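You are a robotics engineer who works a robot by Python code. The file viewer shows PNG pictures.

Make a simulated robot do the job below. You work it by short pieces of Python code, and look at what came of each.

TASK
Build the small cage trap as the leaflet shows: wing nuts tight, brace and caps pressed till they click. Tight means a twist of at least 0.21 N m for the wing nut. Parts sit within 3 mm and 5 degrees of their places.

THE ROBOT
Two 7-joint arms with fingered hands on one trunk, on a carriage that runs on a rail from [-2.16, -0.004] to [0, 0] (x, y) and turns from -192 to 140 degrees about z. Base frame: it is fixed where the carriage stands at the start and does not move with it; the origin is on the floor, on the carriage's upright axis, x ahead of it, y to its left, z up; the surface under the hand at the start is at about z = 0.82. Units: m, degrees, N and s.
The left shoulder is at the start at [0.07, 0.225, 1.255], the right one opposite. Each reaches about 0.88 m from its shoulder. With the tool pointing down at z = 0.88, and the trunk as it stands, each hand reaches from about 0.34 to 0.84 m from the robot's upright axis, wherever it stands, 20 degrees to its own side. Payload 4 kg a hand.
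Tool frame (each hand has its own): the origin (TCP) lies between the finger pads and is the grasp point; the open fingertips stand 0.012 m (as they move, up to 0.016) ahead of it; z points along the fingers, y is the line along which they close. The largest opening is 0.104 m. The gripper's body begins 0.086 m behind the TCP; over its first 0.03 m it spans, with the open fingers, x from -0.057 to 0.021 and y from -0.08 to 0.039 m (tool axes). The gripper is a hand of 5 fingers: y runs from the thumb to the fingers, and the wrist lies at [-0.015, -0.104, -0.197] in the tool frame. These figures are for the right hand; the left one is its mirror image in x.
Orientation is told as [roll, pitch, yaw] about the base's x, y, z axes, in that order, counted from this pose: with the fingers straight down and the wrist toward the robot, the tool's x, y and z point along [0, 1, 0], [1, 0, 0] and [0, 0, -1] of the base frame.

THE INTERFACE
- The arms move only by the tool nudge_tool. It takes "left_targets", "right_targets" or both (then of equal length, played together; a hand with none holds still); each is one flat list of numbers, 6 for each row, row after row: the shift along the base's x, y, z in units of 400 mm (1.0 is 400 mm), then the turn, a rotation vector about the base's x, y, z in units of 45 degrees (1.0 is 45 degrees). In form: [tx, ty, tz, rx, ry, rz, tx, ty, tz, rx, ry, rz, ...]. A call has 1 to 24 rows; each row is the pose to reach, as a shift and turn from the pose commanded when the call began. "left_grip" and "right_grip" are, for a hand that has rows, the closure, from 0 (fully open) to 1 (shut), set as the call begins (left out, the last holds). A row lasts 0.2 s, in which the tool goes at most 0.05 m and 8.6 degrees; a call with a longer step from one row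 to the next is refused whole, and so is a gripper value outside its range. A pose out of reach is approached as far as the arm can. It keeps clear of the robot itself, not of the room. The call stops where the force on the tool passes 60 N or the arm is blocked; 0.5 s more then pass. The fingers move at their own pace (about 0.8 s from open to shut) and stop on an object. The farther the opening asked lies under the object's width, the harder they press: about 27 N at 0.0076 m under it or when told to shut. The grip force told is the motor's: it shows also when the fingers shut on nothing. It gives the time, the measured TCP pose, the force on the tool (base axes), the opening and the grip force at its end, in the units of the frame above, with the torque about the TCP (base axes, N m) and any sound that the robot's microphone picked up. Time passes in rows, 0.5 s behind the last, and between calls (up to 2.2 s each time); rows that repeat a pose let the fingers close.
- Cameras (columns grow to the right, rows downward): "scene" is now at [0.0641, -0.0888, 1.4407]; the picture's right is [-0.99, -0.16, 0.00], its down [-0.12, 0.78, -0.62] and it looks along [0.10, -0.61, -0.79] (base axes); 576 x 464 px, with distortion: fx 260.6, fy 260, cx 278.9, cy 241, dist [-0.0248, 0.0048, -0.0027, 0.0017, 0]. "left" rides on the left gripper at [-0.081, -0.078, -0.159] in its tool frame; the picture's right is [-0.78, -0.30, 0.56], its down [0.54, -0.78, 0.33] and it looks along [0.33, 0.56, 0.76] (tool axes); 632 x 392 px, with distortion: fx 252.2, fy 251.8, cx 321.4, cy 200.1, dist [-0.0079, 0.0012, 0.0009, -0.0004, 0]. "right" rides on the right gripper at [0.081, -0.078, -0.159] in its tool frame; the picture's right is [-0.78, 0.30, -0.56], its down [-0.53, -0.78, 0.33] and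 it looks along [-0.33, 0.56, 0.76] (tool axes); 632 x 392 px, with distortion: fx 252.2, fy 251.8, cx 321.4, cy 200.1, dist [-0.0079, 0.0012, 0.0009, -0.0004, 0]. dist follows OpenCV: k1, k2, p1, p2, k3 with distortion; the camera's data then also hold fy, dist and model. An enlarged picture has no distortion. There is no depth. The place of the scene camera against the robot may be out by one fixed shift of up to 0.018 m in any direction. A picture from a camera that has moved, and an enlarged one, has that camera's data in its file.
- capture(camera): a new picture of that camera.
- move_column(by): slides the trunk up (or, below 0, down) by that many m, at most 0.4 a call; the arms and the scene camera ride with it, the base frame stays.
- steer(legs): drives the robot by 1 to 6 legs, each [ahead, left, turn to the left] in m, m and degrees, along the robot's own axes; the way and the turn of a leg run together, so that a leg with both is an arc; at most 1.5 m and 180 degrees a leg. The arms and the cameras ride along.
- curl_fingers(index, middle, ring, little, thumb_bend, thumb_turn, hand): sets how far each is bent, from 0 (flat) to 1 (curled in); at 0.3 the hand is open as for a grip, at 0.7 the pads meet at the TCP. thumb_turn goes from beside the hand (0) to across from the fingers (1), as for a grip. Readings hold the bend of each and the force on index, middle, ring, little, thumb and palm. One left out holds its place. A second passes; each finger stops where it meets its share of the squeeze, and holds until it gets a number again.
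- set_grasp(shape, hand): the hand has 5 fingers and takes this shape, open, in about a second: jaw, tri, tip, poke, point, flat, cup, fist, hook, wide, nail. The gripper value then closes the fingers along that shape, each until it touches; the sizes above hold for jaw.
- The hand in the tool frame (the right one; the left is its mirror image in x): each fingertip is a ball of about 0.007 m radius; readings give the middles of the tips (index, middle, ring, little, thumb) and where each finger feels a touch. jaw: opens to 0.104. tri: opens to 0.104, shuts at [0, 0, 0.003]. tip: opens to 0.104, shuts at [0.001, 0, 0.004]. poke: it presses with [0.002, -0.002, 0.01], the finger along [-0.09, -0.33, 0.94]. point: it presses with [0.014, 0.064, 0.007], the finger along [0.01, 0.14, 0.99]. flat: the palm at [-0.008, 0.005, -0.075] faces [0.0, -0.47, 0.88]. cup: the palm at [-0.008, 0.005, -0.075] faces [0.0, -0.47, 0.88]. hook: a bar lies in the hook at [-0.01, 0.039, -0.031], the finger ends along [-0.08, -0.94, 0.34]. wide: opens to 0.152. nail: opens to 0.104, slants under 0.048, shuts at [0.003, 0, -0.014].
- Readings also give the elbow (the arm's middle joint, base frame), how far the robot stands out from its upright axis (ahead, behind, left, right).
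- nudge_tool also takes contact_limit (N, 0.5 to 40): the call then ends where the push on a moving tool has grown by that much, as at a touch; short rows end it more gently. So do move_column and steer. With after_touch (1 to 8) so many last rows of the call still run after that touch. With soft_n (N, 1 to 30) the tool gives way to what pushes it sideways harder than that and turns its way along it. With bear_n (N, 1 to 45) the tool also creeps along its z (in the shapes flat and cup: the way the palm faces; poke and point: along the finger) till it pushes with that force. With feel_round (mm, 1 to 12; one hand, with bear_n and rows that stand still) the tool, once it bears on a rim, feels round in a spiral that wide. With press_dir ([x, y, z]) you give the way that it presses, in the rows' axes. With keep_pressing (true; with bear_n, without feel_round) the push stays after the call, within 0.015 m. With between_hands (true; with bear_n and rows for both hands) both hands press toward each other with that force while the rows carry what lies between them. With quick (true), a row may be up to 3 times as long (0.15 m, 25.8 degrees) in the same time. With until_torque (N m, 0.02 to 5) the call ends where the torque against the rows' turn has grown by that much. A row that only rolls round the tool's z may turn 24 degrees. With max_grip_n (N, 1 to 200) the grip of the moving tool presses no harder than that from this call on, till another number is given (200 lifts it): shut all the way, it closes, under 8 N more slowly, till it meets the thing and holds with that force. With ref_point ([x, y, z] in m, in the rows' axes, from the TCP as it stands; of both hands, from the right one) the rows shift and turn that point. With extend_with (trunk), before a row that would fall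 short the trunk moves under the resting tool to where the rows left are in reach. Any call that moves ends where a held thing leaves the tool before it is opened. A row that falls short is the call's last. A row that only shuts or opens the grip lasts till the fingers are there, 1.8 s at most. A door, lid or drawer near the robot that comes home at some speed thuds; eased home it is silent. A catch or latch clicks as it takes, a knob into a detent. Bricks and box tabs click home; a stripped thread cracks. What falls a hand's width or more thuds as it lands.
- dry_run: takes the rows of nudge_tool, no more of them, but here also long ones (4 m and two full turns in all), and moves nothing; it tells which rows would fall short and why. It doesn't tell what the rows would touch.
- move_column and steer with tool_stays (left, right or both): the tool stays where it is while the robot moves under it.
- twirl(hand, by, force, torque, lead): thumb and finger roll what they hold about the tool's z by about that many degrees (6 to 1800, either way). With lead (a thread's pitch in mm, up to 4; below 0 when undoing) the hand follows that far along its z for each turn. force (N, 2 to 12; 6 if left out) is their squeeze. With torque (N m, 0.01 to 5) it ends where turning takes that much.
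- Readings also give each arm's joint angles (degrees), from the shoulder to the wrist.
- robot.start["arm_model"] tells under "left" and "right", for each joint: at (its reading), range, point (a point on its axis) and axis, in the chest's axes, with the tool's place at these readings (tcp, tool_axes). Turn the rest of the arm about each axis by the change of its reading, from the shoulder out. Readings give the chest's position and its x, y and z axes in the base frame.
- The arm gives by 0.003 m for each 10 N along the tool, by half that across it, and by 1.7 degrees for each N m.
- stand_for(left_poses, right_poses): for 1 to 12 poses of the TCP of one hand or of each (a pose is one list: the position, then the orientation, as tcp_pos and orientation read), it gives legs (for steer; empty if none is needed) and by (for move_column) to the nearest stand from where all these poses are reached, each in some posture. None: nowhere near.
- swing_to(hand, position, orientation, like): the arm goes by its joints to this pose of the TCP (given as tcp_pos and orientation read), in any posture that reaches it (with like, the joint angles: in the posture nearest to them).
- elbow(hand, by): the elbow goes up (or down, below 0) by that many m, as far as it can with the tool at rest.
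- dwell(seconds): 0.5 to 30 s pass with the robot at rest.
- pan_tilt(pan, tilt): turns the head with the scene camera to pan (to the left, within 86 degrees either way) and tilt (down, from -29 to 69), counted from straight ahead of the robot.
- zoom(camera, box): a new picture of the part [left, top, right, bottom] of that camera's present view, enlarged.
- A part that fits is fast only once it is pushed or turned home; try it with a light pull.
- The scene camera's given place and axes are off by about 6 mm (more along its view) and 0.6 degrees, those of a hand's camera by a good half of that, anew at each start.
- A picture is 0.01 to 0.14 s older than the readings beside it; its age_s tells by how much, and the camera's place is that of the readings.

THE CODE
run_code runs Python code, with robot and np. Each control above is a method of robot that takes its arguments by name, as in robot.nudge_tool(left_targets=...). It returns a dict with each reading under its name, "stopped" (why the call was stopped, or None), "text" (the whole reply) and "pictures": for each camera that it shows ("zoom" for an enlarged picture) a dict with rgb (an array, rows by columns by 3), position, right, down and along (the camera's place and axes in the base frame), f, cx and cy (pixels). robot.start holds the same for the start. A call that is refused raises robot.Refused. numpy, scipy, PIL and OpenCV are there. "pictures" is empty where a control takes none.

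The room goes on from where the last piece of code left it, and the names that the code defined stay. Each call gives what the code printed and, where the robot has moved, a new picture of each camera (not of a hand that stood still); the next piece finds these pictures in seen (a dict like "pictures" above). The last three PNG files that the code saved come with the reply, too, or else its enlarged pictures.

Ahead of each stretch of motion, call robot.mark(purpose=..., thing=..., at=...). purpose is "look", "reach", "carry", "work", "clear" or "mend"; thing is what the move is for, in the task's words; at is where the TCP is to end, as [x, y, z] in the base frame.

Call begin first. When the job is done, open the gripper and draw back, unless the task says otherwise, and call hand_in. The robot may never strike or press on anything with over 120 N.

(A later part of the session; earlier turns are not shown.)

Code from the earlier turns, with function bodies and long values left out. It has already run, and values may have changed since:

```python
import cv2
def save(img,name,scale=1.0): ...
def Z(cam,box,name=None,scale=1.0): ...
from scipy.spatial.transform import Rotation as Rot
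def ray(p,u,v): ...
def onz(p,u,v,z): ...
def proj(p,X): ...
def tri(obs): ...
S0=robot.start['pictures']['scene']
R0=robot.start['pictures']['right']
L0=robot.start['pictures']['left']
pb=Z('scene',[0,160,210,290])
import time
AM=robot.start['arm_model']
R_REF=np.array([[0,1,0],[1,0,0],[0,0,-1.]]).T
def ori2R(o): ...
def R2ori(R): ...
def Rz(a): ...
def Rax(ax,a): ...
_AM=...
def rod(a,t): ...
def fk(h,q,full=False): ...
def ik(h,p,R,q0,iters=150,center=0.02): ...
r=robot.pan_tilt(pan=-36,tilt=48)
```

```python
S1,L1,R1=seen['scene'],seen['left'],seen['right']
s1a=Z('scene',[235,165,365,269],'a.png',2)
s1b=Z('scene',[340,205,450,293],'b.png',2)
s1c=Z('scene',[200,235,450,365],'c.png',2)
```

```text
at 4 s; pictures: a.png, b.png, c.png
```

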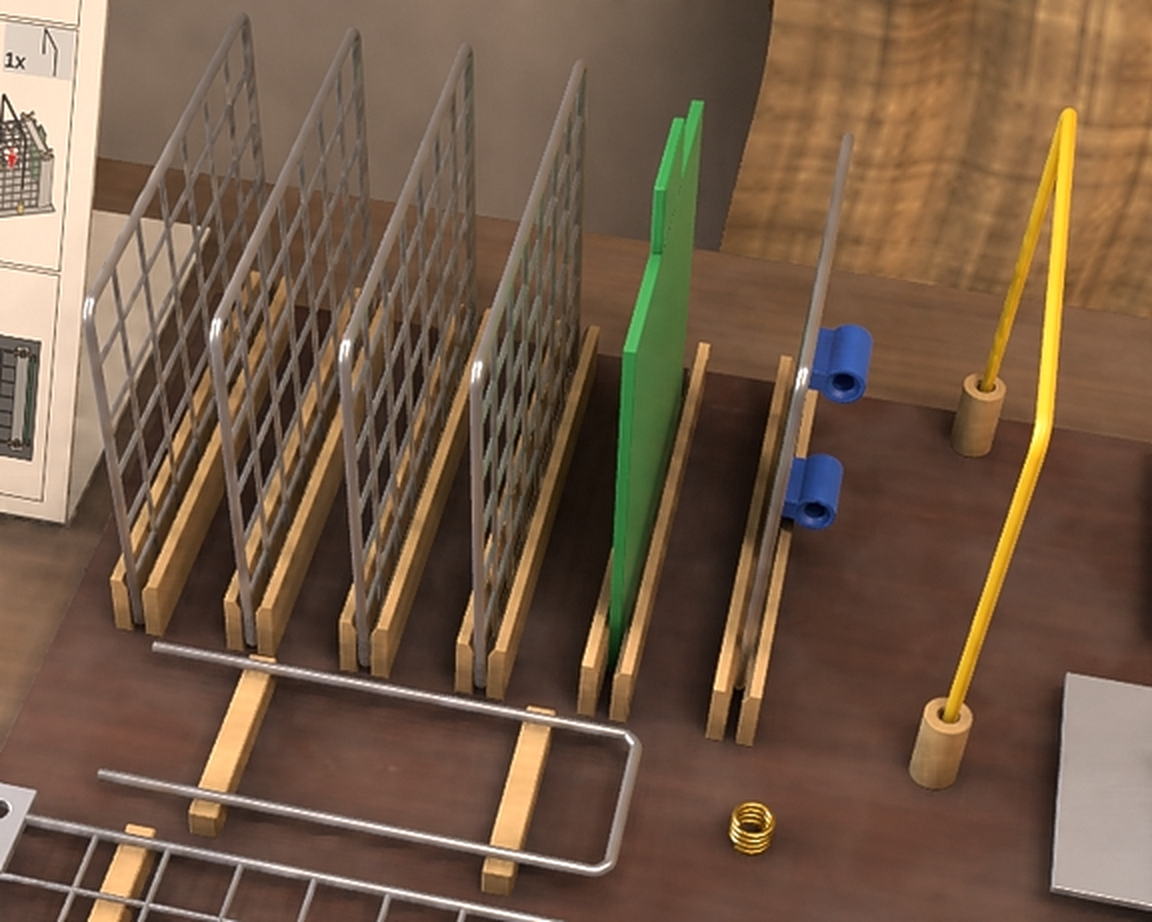

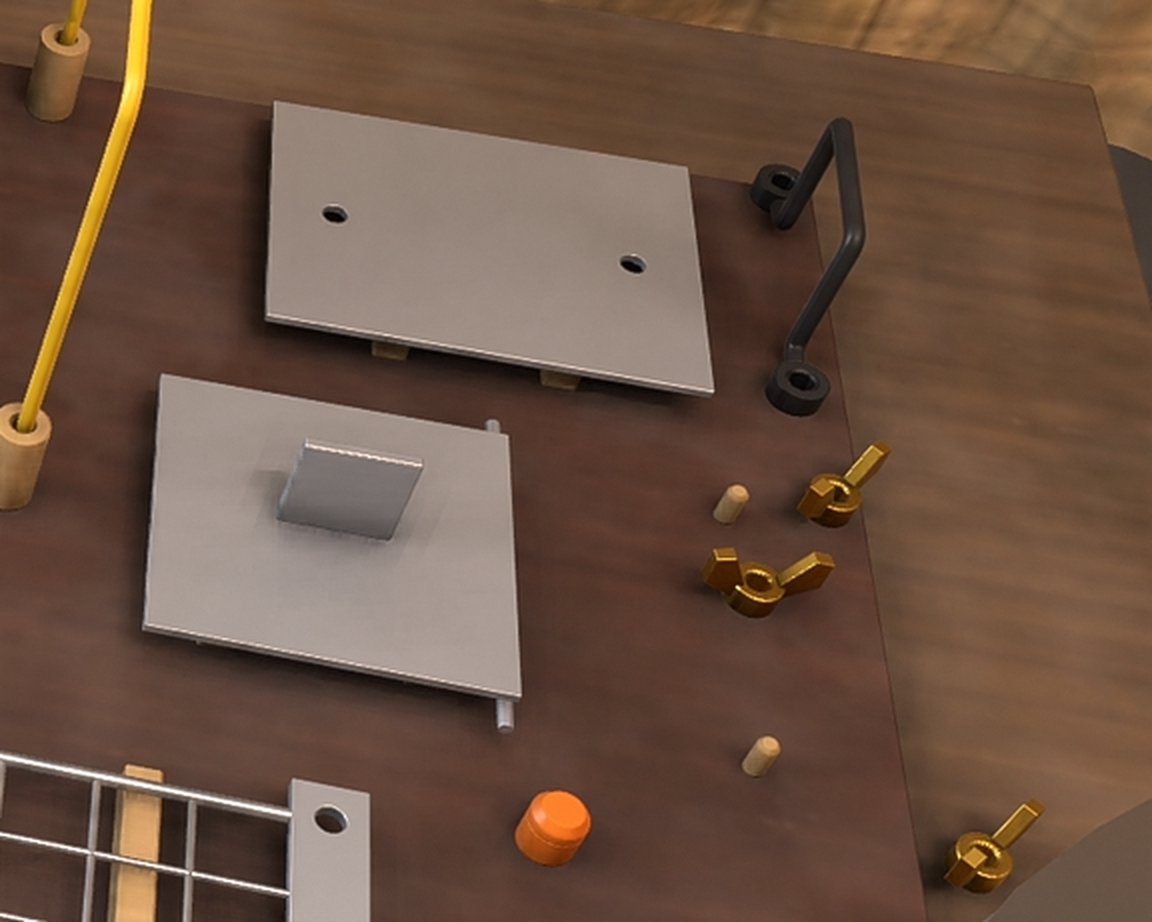

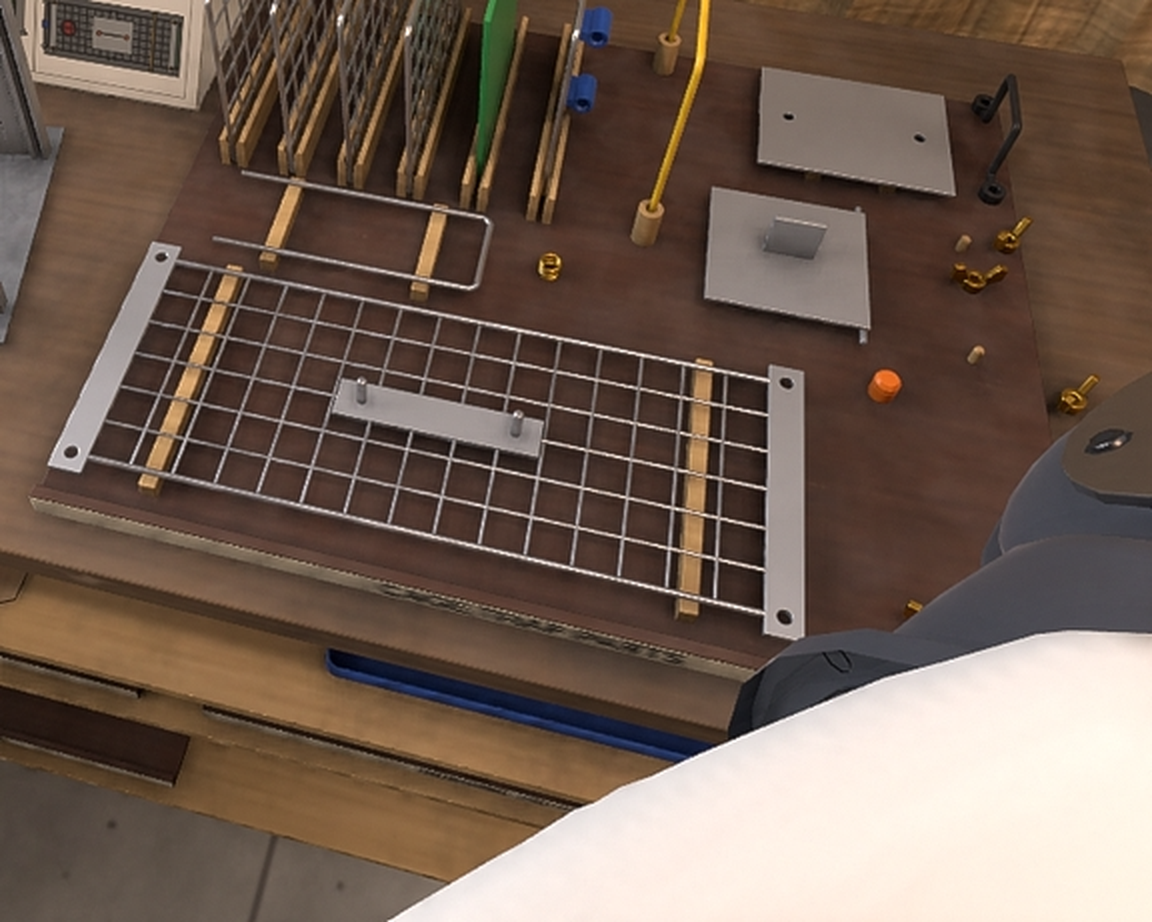

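```python
l1a=Z('left',[260,125,530,292],'a.png',2)
l1b=Z('left',[425,85,600,165],'b.png',2)
l1c=Z('left',[345,0,632,110],'c.png',2)
```

```text
at 4 s; pictures: a.png, b.png, c.png
```

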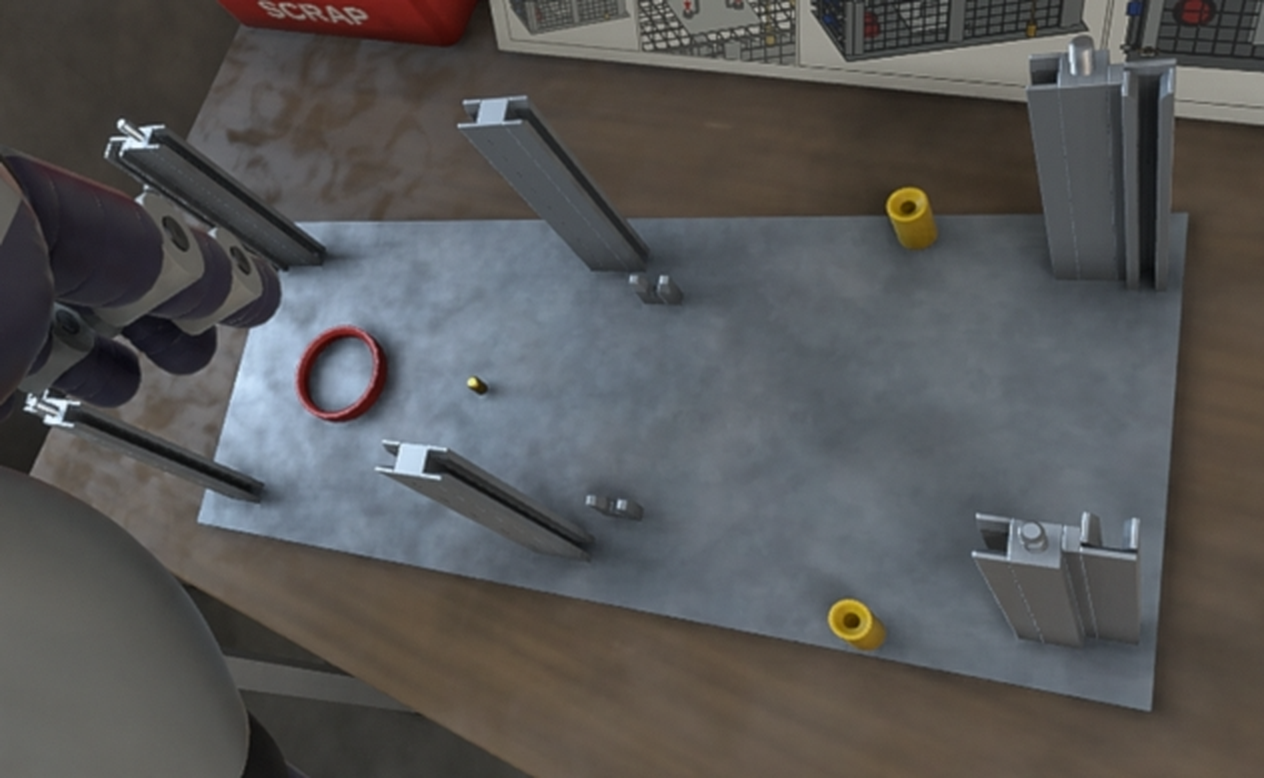

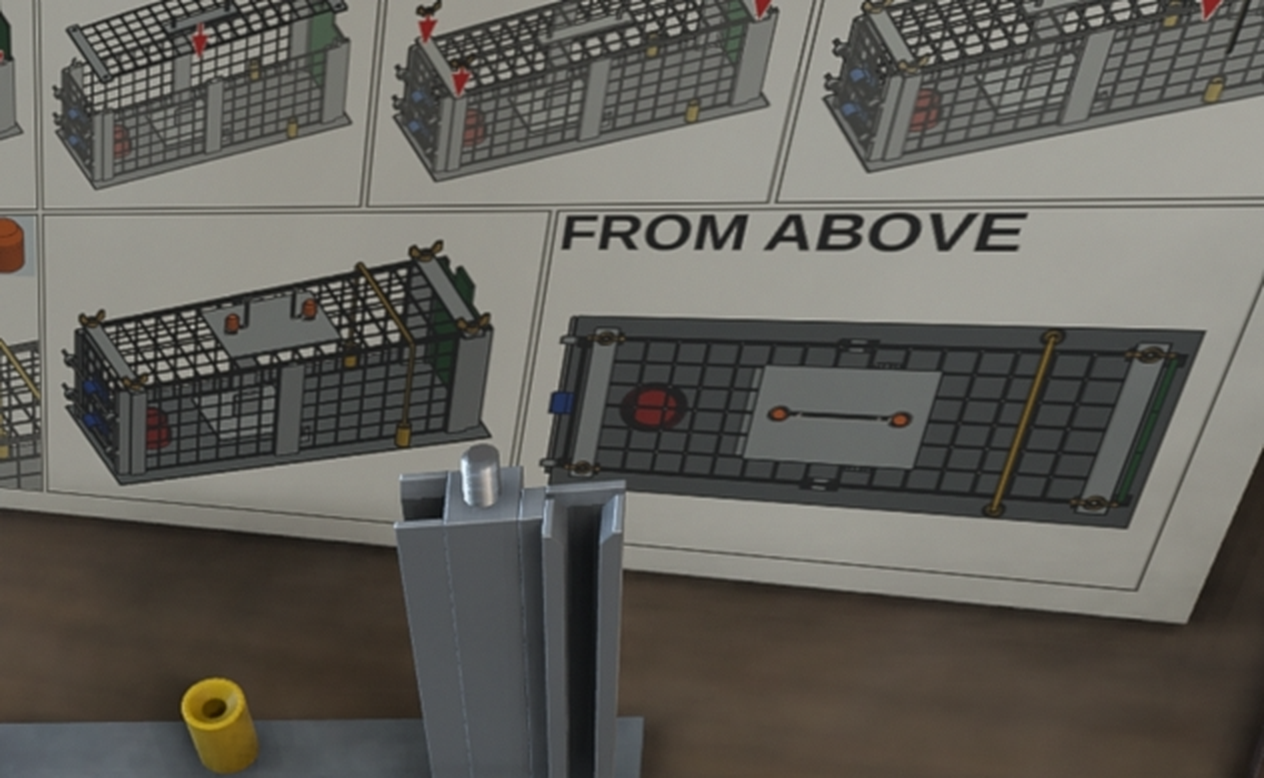

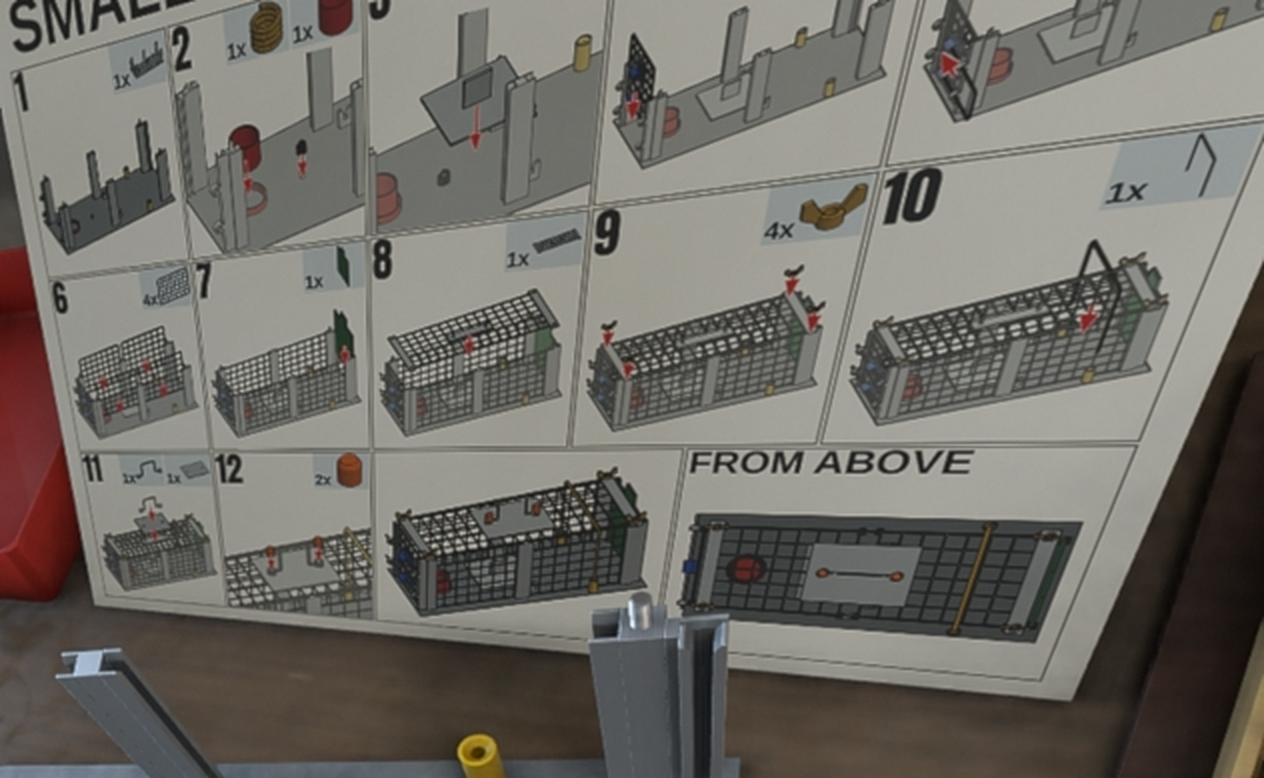

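```python
r1a=Z('right',[90,120,330,392],'a.png',2)
r1b=Z('right',[90,0,330,150],'b.png',2)
r1c=Z('right',[0,0,632,392],'c.png',2)
```

```text
at 4 s; pictures: a.png, b.png, c.png
```

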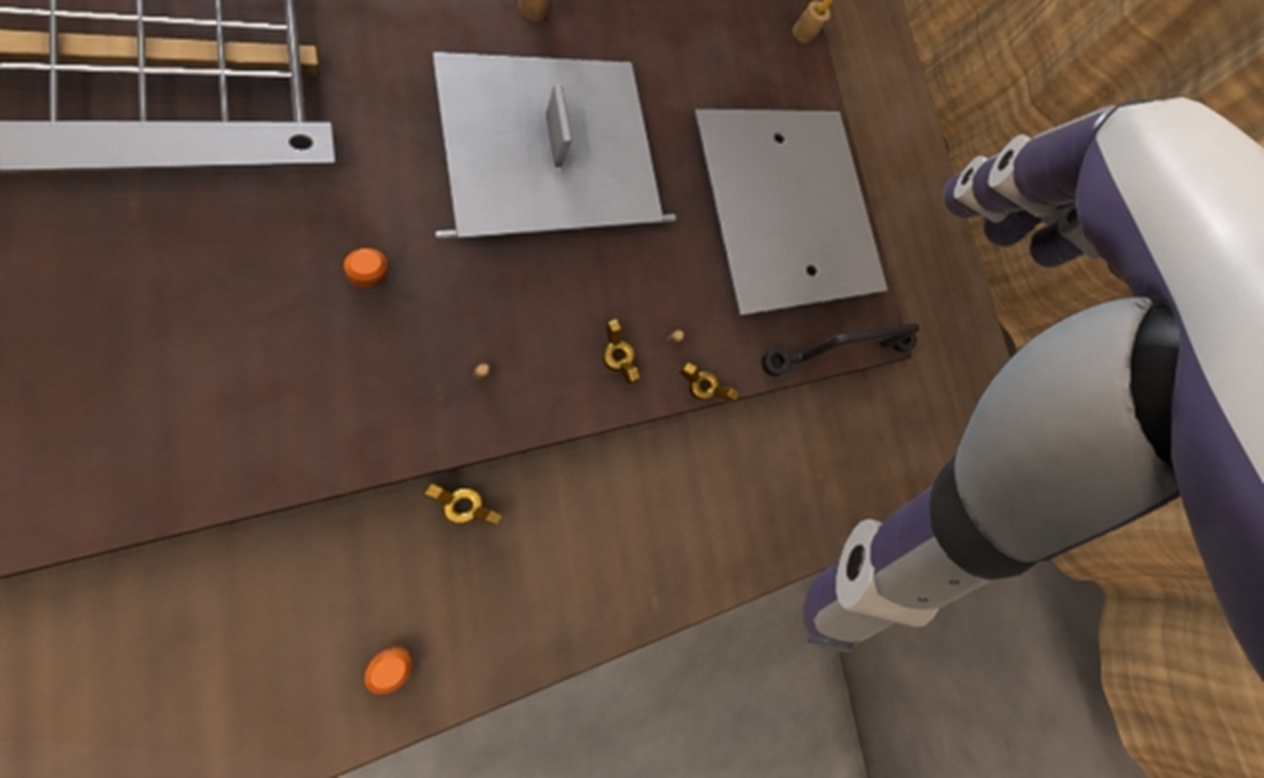

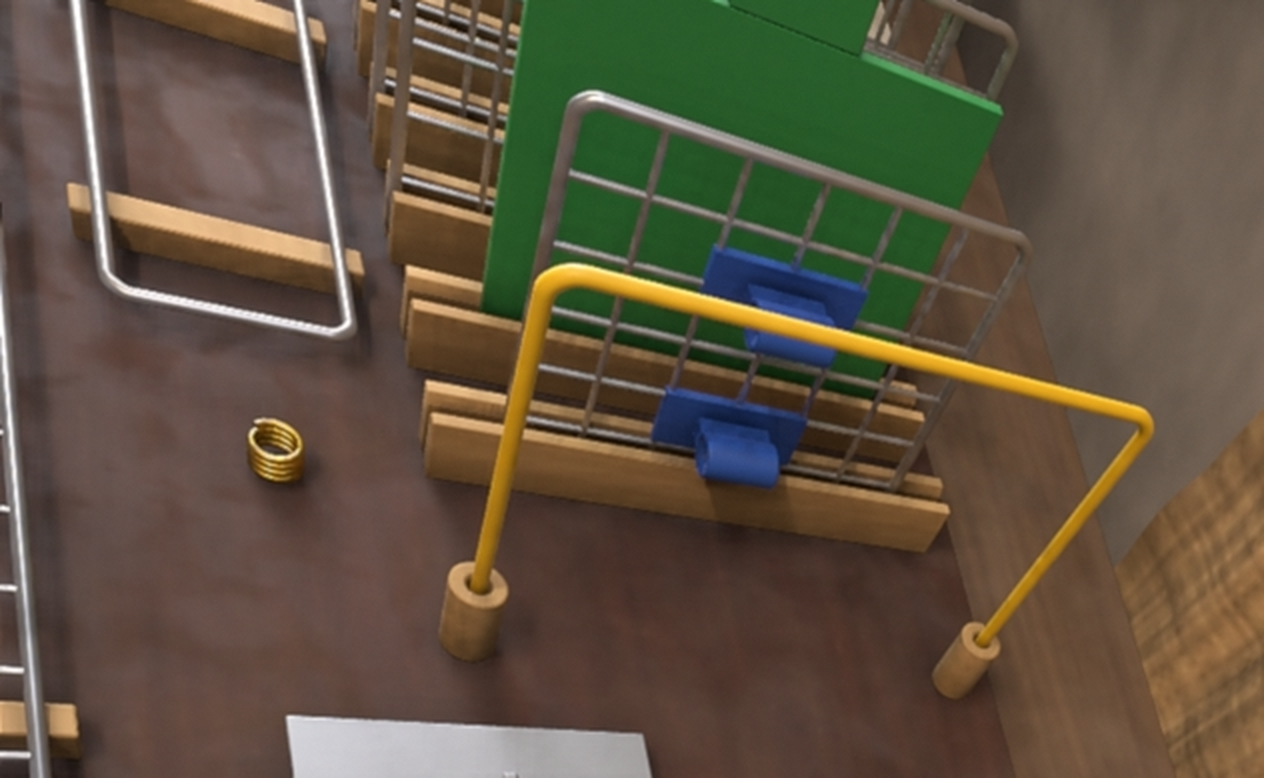

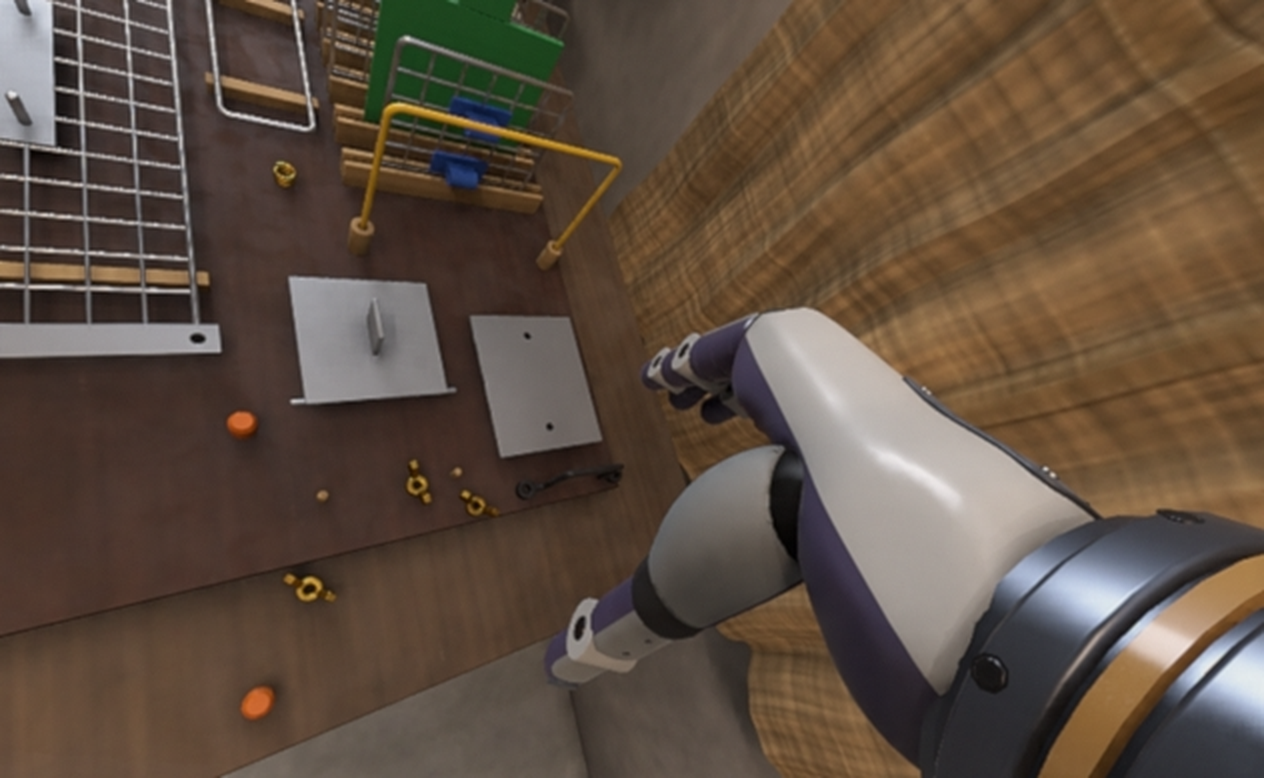

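```python
def meta(p): return {a:b for a,b in p.items() if a!='rgb'}
print(meta(L1));print(meta(l1a));print(meta(l1b))
t=time.time();p=Z('left',[0,0,158,98]);print(time.time()-t,meta(p),p['rgb'].shape)
t=time.time();p=Z('left',[158,0,316,98]);print(time.time()-t,meta(p),p['rgb'].shape)
t=time.time();p=Z('scene',[0,0,144,116]);print(time.time()-t,meta(p),p['rgb'].shape)
import os;print(os.cpu_count(),os.getcwd())
```

```text
{'position': array([ 0.3581, -0.4231,  1.339 ]), 'right': array([-0.7248, -0.4067, -0.556 ]), 'down': array([-0.2537,  0.9079, -0.3336]), 'along': array([ 0.6406, -0.1007, -0.7613]), 'f': 252.2, 'cx': 321.4, 'cy': 200.1, 'fy': 251.8, 'dist': array([-0.0079,  0.0012,  0.0009, -0.0004,  0.    ]), 'model': 'radial', 'age_s': 0.032}
{'position': array([ 0.3581, -0.4231,  1.339 ]), 'right': array([-0.7248, -0.4067, -0.556 ]), 'down': array([-0.2537,  0.9079, -0.3336]), 'along': array([ 0.6406, -0.1007, -0.7613]), 'f': 583.6, 'cx': 144.0, 'cy': 175.5, 'age_s': 0.032}
{'position': array([ 0.3581, -0.4231,  1.339 ]), 'right': array([-0.7248, -0.4067, -0.556 ]), 'down': array([-0.2537,  0.9079, -0.3336]), 'along': array([ 0.6406, -0.1007, -0.7613]), 'f': 895.8, 'cx': -368.8, 'cy': 464.8, 'age_s': 0.032}
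0.9142563343048096 {'position': array([ 0.3581, -0.4231,  1.339 ]), 'right': array([-0.7248, -0.4067, -0.556 ]), 'down': array([-0.2537,  0.9079, -0.3336]), 'along': array([ 0.6406, -0.1007, -0.7613]), 'f': 977.1, 'cx': 1263.6, 'cy': 787.8, 'age_s': 0.032} (389, 632, 3)
0.7641651630401611 {'position': array([ 0.3581, -0.4231,  1.339 ]), 'right': array([-0.7248, -0.4067, -0.556 ]), 'down': array([-0.2537,  0.9079, -0.3336]), 'along': array([ 0.6406, -0.1007, -0.7613]), 'f': 984.5, 'cx': 647.6, 'cy': 789.6, 'age_s': 0.032} (389, 632, 3)
0.6621522903442383 {'position': array([ 0.0613, -0.1241,  1.4471]), 'right': array([-0.9701, -0.2429,  0.    ]), 'down': array([-0.1804,  0.7208, -0.6692]), 'along': array([ 0.1626, -0.6492, -0.7431]), 'f': 988.5, 'cx': 1093.9, 'cy': 938.2, 'age_s': 0.03} (461, 576, 3)
2 /workdir/runs/start0
at 4 s; pictures: 024_zoom.png, 025_zoom.png, 026_zoom.png
```

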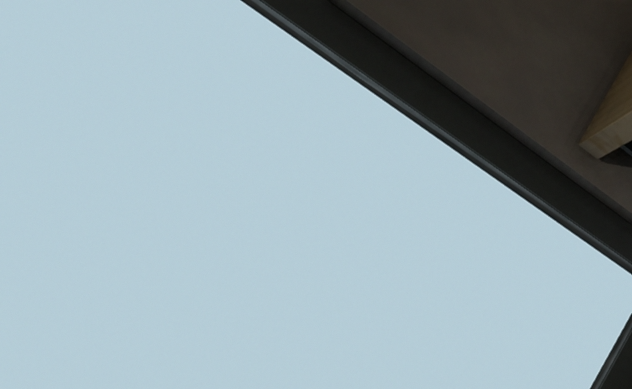

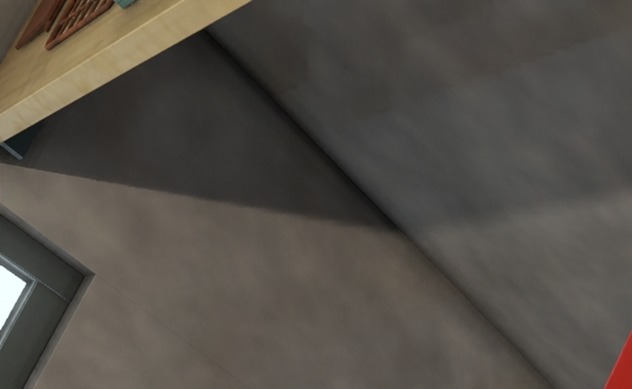

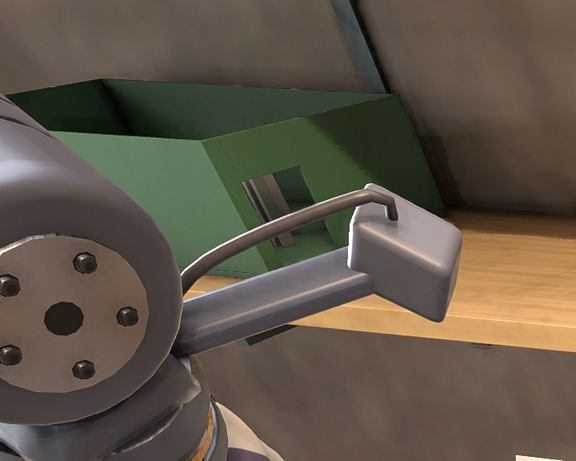

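```python
import pickle,os
os.makedirs('v',exist_ok=True)
SIZE={'scene':(576,464),'left':(632,392),'right':(632,392)}
F0={'scene':(260.6,278.9,241.0),'left':(252.2,321.4,200.1),'right':(252.2,321.4,200.1)}
V={}
LAST={'r':r}
def mosaic(name,cam,box=None,k=4):
    W,H=SIZE[cam];f0,cx0,cy0=F0[cam]
    if box is None: box=[0,0,W,H]
    box=[max(0,box[0]),max(0,box[1]),min(W,box[2]),min(H,box[3])]
    tw,th=W/k,H/k
    nx=max(1,int(np.ceil((box[2]-box[0])/tw-0.02)));ny=max(1,int(np.ceil((box[3]-box[1])/th-0.02)))
    xs=np.linspace(box[0],box[2]-tw,nx) if nx>1 else [np.clip((box[0]+box[2]-tw)/2,0,W-tw)]
    ys=np.linspace(box[1],box[3]-th,ny) if ny>1 else [np.clip((box[1]+box[3]-th)/2,0,H-th)]
    T=[Z(cam,[int(round(x)),int(round(y)),int(round(x+tw)),int(round(y+th))]) for y in ys for x in xs]
    f=f0*k
    ext=np.array([[-t['cx']/t['f'],-t['cy']/t['f'],(t['rgb'].shape[1]-t['cx'])/t['f'],(t['rgb'].shape[0]-t['cy'])/t['f']] for t in T])
    cx=-ext[:,0].min()*f;cy=-ext[:,1].min()*f;w=int((ext[:,2].max())*f+cx);h=int(ext[:,3].max()*f+cy)
    acc=np.zeros((h,w,3),np.float32);wt=np.zeros((h,w),np.float32)
    for t in T:
        s=f/t['f'];M=np.array([[s,0,cx-s*t['cx']],[0,s,cy-s*t['cy']]])
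        hh,ww=t['rgb'].shape[:2]
        m=np.minimum(np.minimum(np.arange(hh)+1,hh-np.arange(hh))[:,None],np.minimum(np.arange(ww)+1,ww-np.arange(ww))[None,:]).astype(np.float32)
        m=np.clip(m-1,0.001,25)
        im=cv2.warpAffine(t['rgb'].astype(np.float32),M,(w,h),flags=cv2.INTER_CUBIC,borderMode=cv2.BORDER_REPLICATE);mm=cv2.warpAffine(m,M,(w,h))
        acc+=im*mm[...,None];wt+=mm
    img=np.clip(acc/np.maximum(wt,1e-6)[...,None],0,255).astype(np.uint8)
    p={a:np.array(T[0][a]) for a in('position','right','down','along')}
    p.update(f=f,cx=cx,cy=cy,rgb=img,cam=cam,name=name,rd={a:b for a,b in LAST['r'].items() if a not in('pictures','text')})
    V[name]=p;pickle.dump(p,open('v/'+name+'.pk','wb'))
    return p
def reg(name,cam,p,rd):
    p=dict(p);p.update(cam=cam,name=name,rd={a:b for a,b in rd.items() if a not in('pictures','text')});V[name]=p;pickle.dump(p,open('v/'+name+'.pk','wb'));return p
reg('S0','scene',S0,robot.start);reg('R0','right',R0,robot.start);reg('L0','left',L0,robot.start);reg('S0b','scene',pb,robot.start)
t=time.time()
mosaic('S1','scene',[0,100,470,370],6)
mosaic('L1','left',[240,0,632,392],5)
mosaic('R1','right',[0,0,400,392],4)
print(time.time()-t,[(k,v['rgb'].shape) for k,v in V.items()])
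save(V['S1']['rgb'],'a.png',0.5)
```

```text
62.7895348072052 [('S0', (464, 576, 3)), ('R0', (392, 632, 3)), ('L0', (392, 632, 3)), ('S0b', (461, 576, 3)), ('S1', (1682, 2901, 3)), ('L1', (1987, 1994, 3)), ('R1', (1586, 1626, 3))]
at 4 s; pictures: a.png
```

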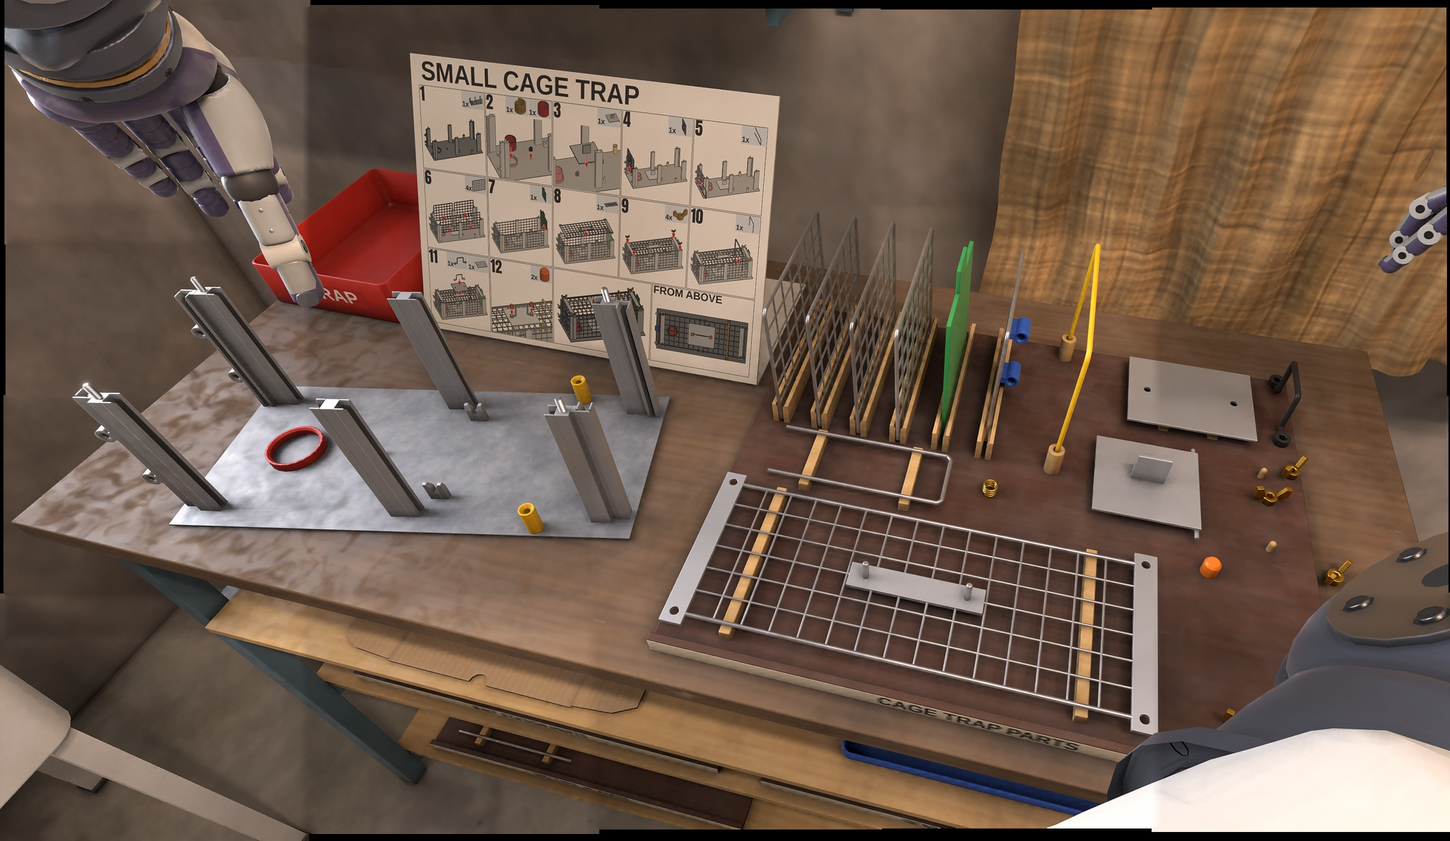

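```python
def crop(p,box,name=None,s=1.0,marks=None,grid=None,gain=1.0):
    x0,y0,x1,y1=[int(round(b)) for b in box]
    M=np.array([[s,0,-x0*s],[0,s,-y0*s]],float)
    im=cv2.warpAffine(p['rgb'],M,(int((x1-x0)*s),int((y1-y0)*s)),flags=cv2.INTER_CUBIC if s>=1 else cv2.INTER_AREA)
    if gain!=1: im=np.clip(255*(im/255.)**(1/gain),0,255).astype(np.uint8)
    q={a:b for a,b in p.items() if a!='rgb'};q.update(f=p['f']*s,cx=(p['cx']-x0)*s,cy=(p['cy']-y0)*s,rgb=im)
    if 'fy' in p:q['fy']=p['fy']*s
    if name: save(im,name)
    return q
a=Z('scene',[100,310,260,400]);save(np.clip(255*(a['rgb']/255.)**0.7,0,255),'a.png',2)
a=Z('scene',[185,122,255,178],'b.png',2)
crop(V['L1'],[0,0,1994,1987],'c.png',0.6,gain=1.4);
```

```text
at 4 s; pictures: a.png, b.png, c.png
```

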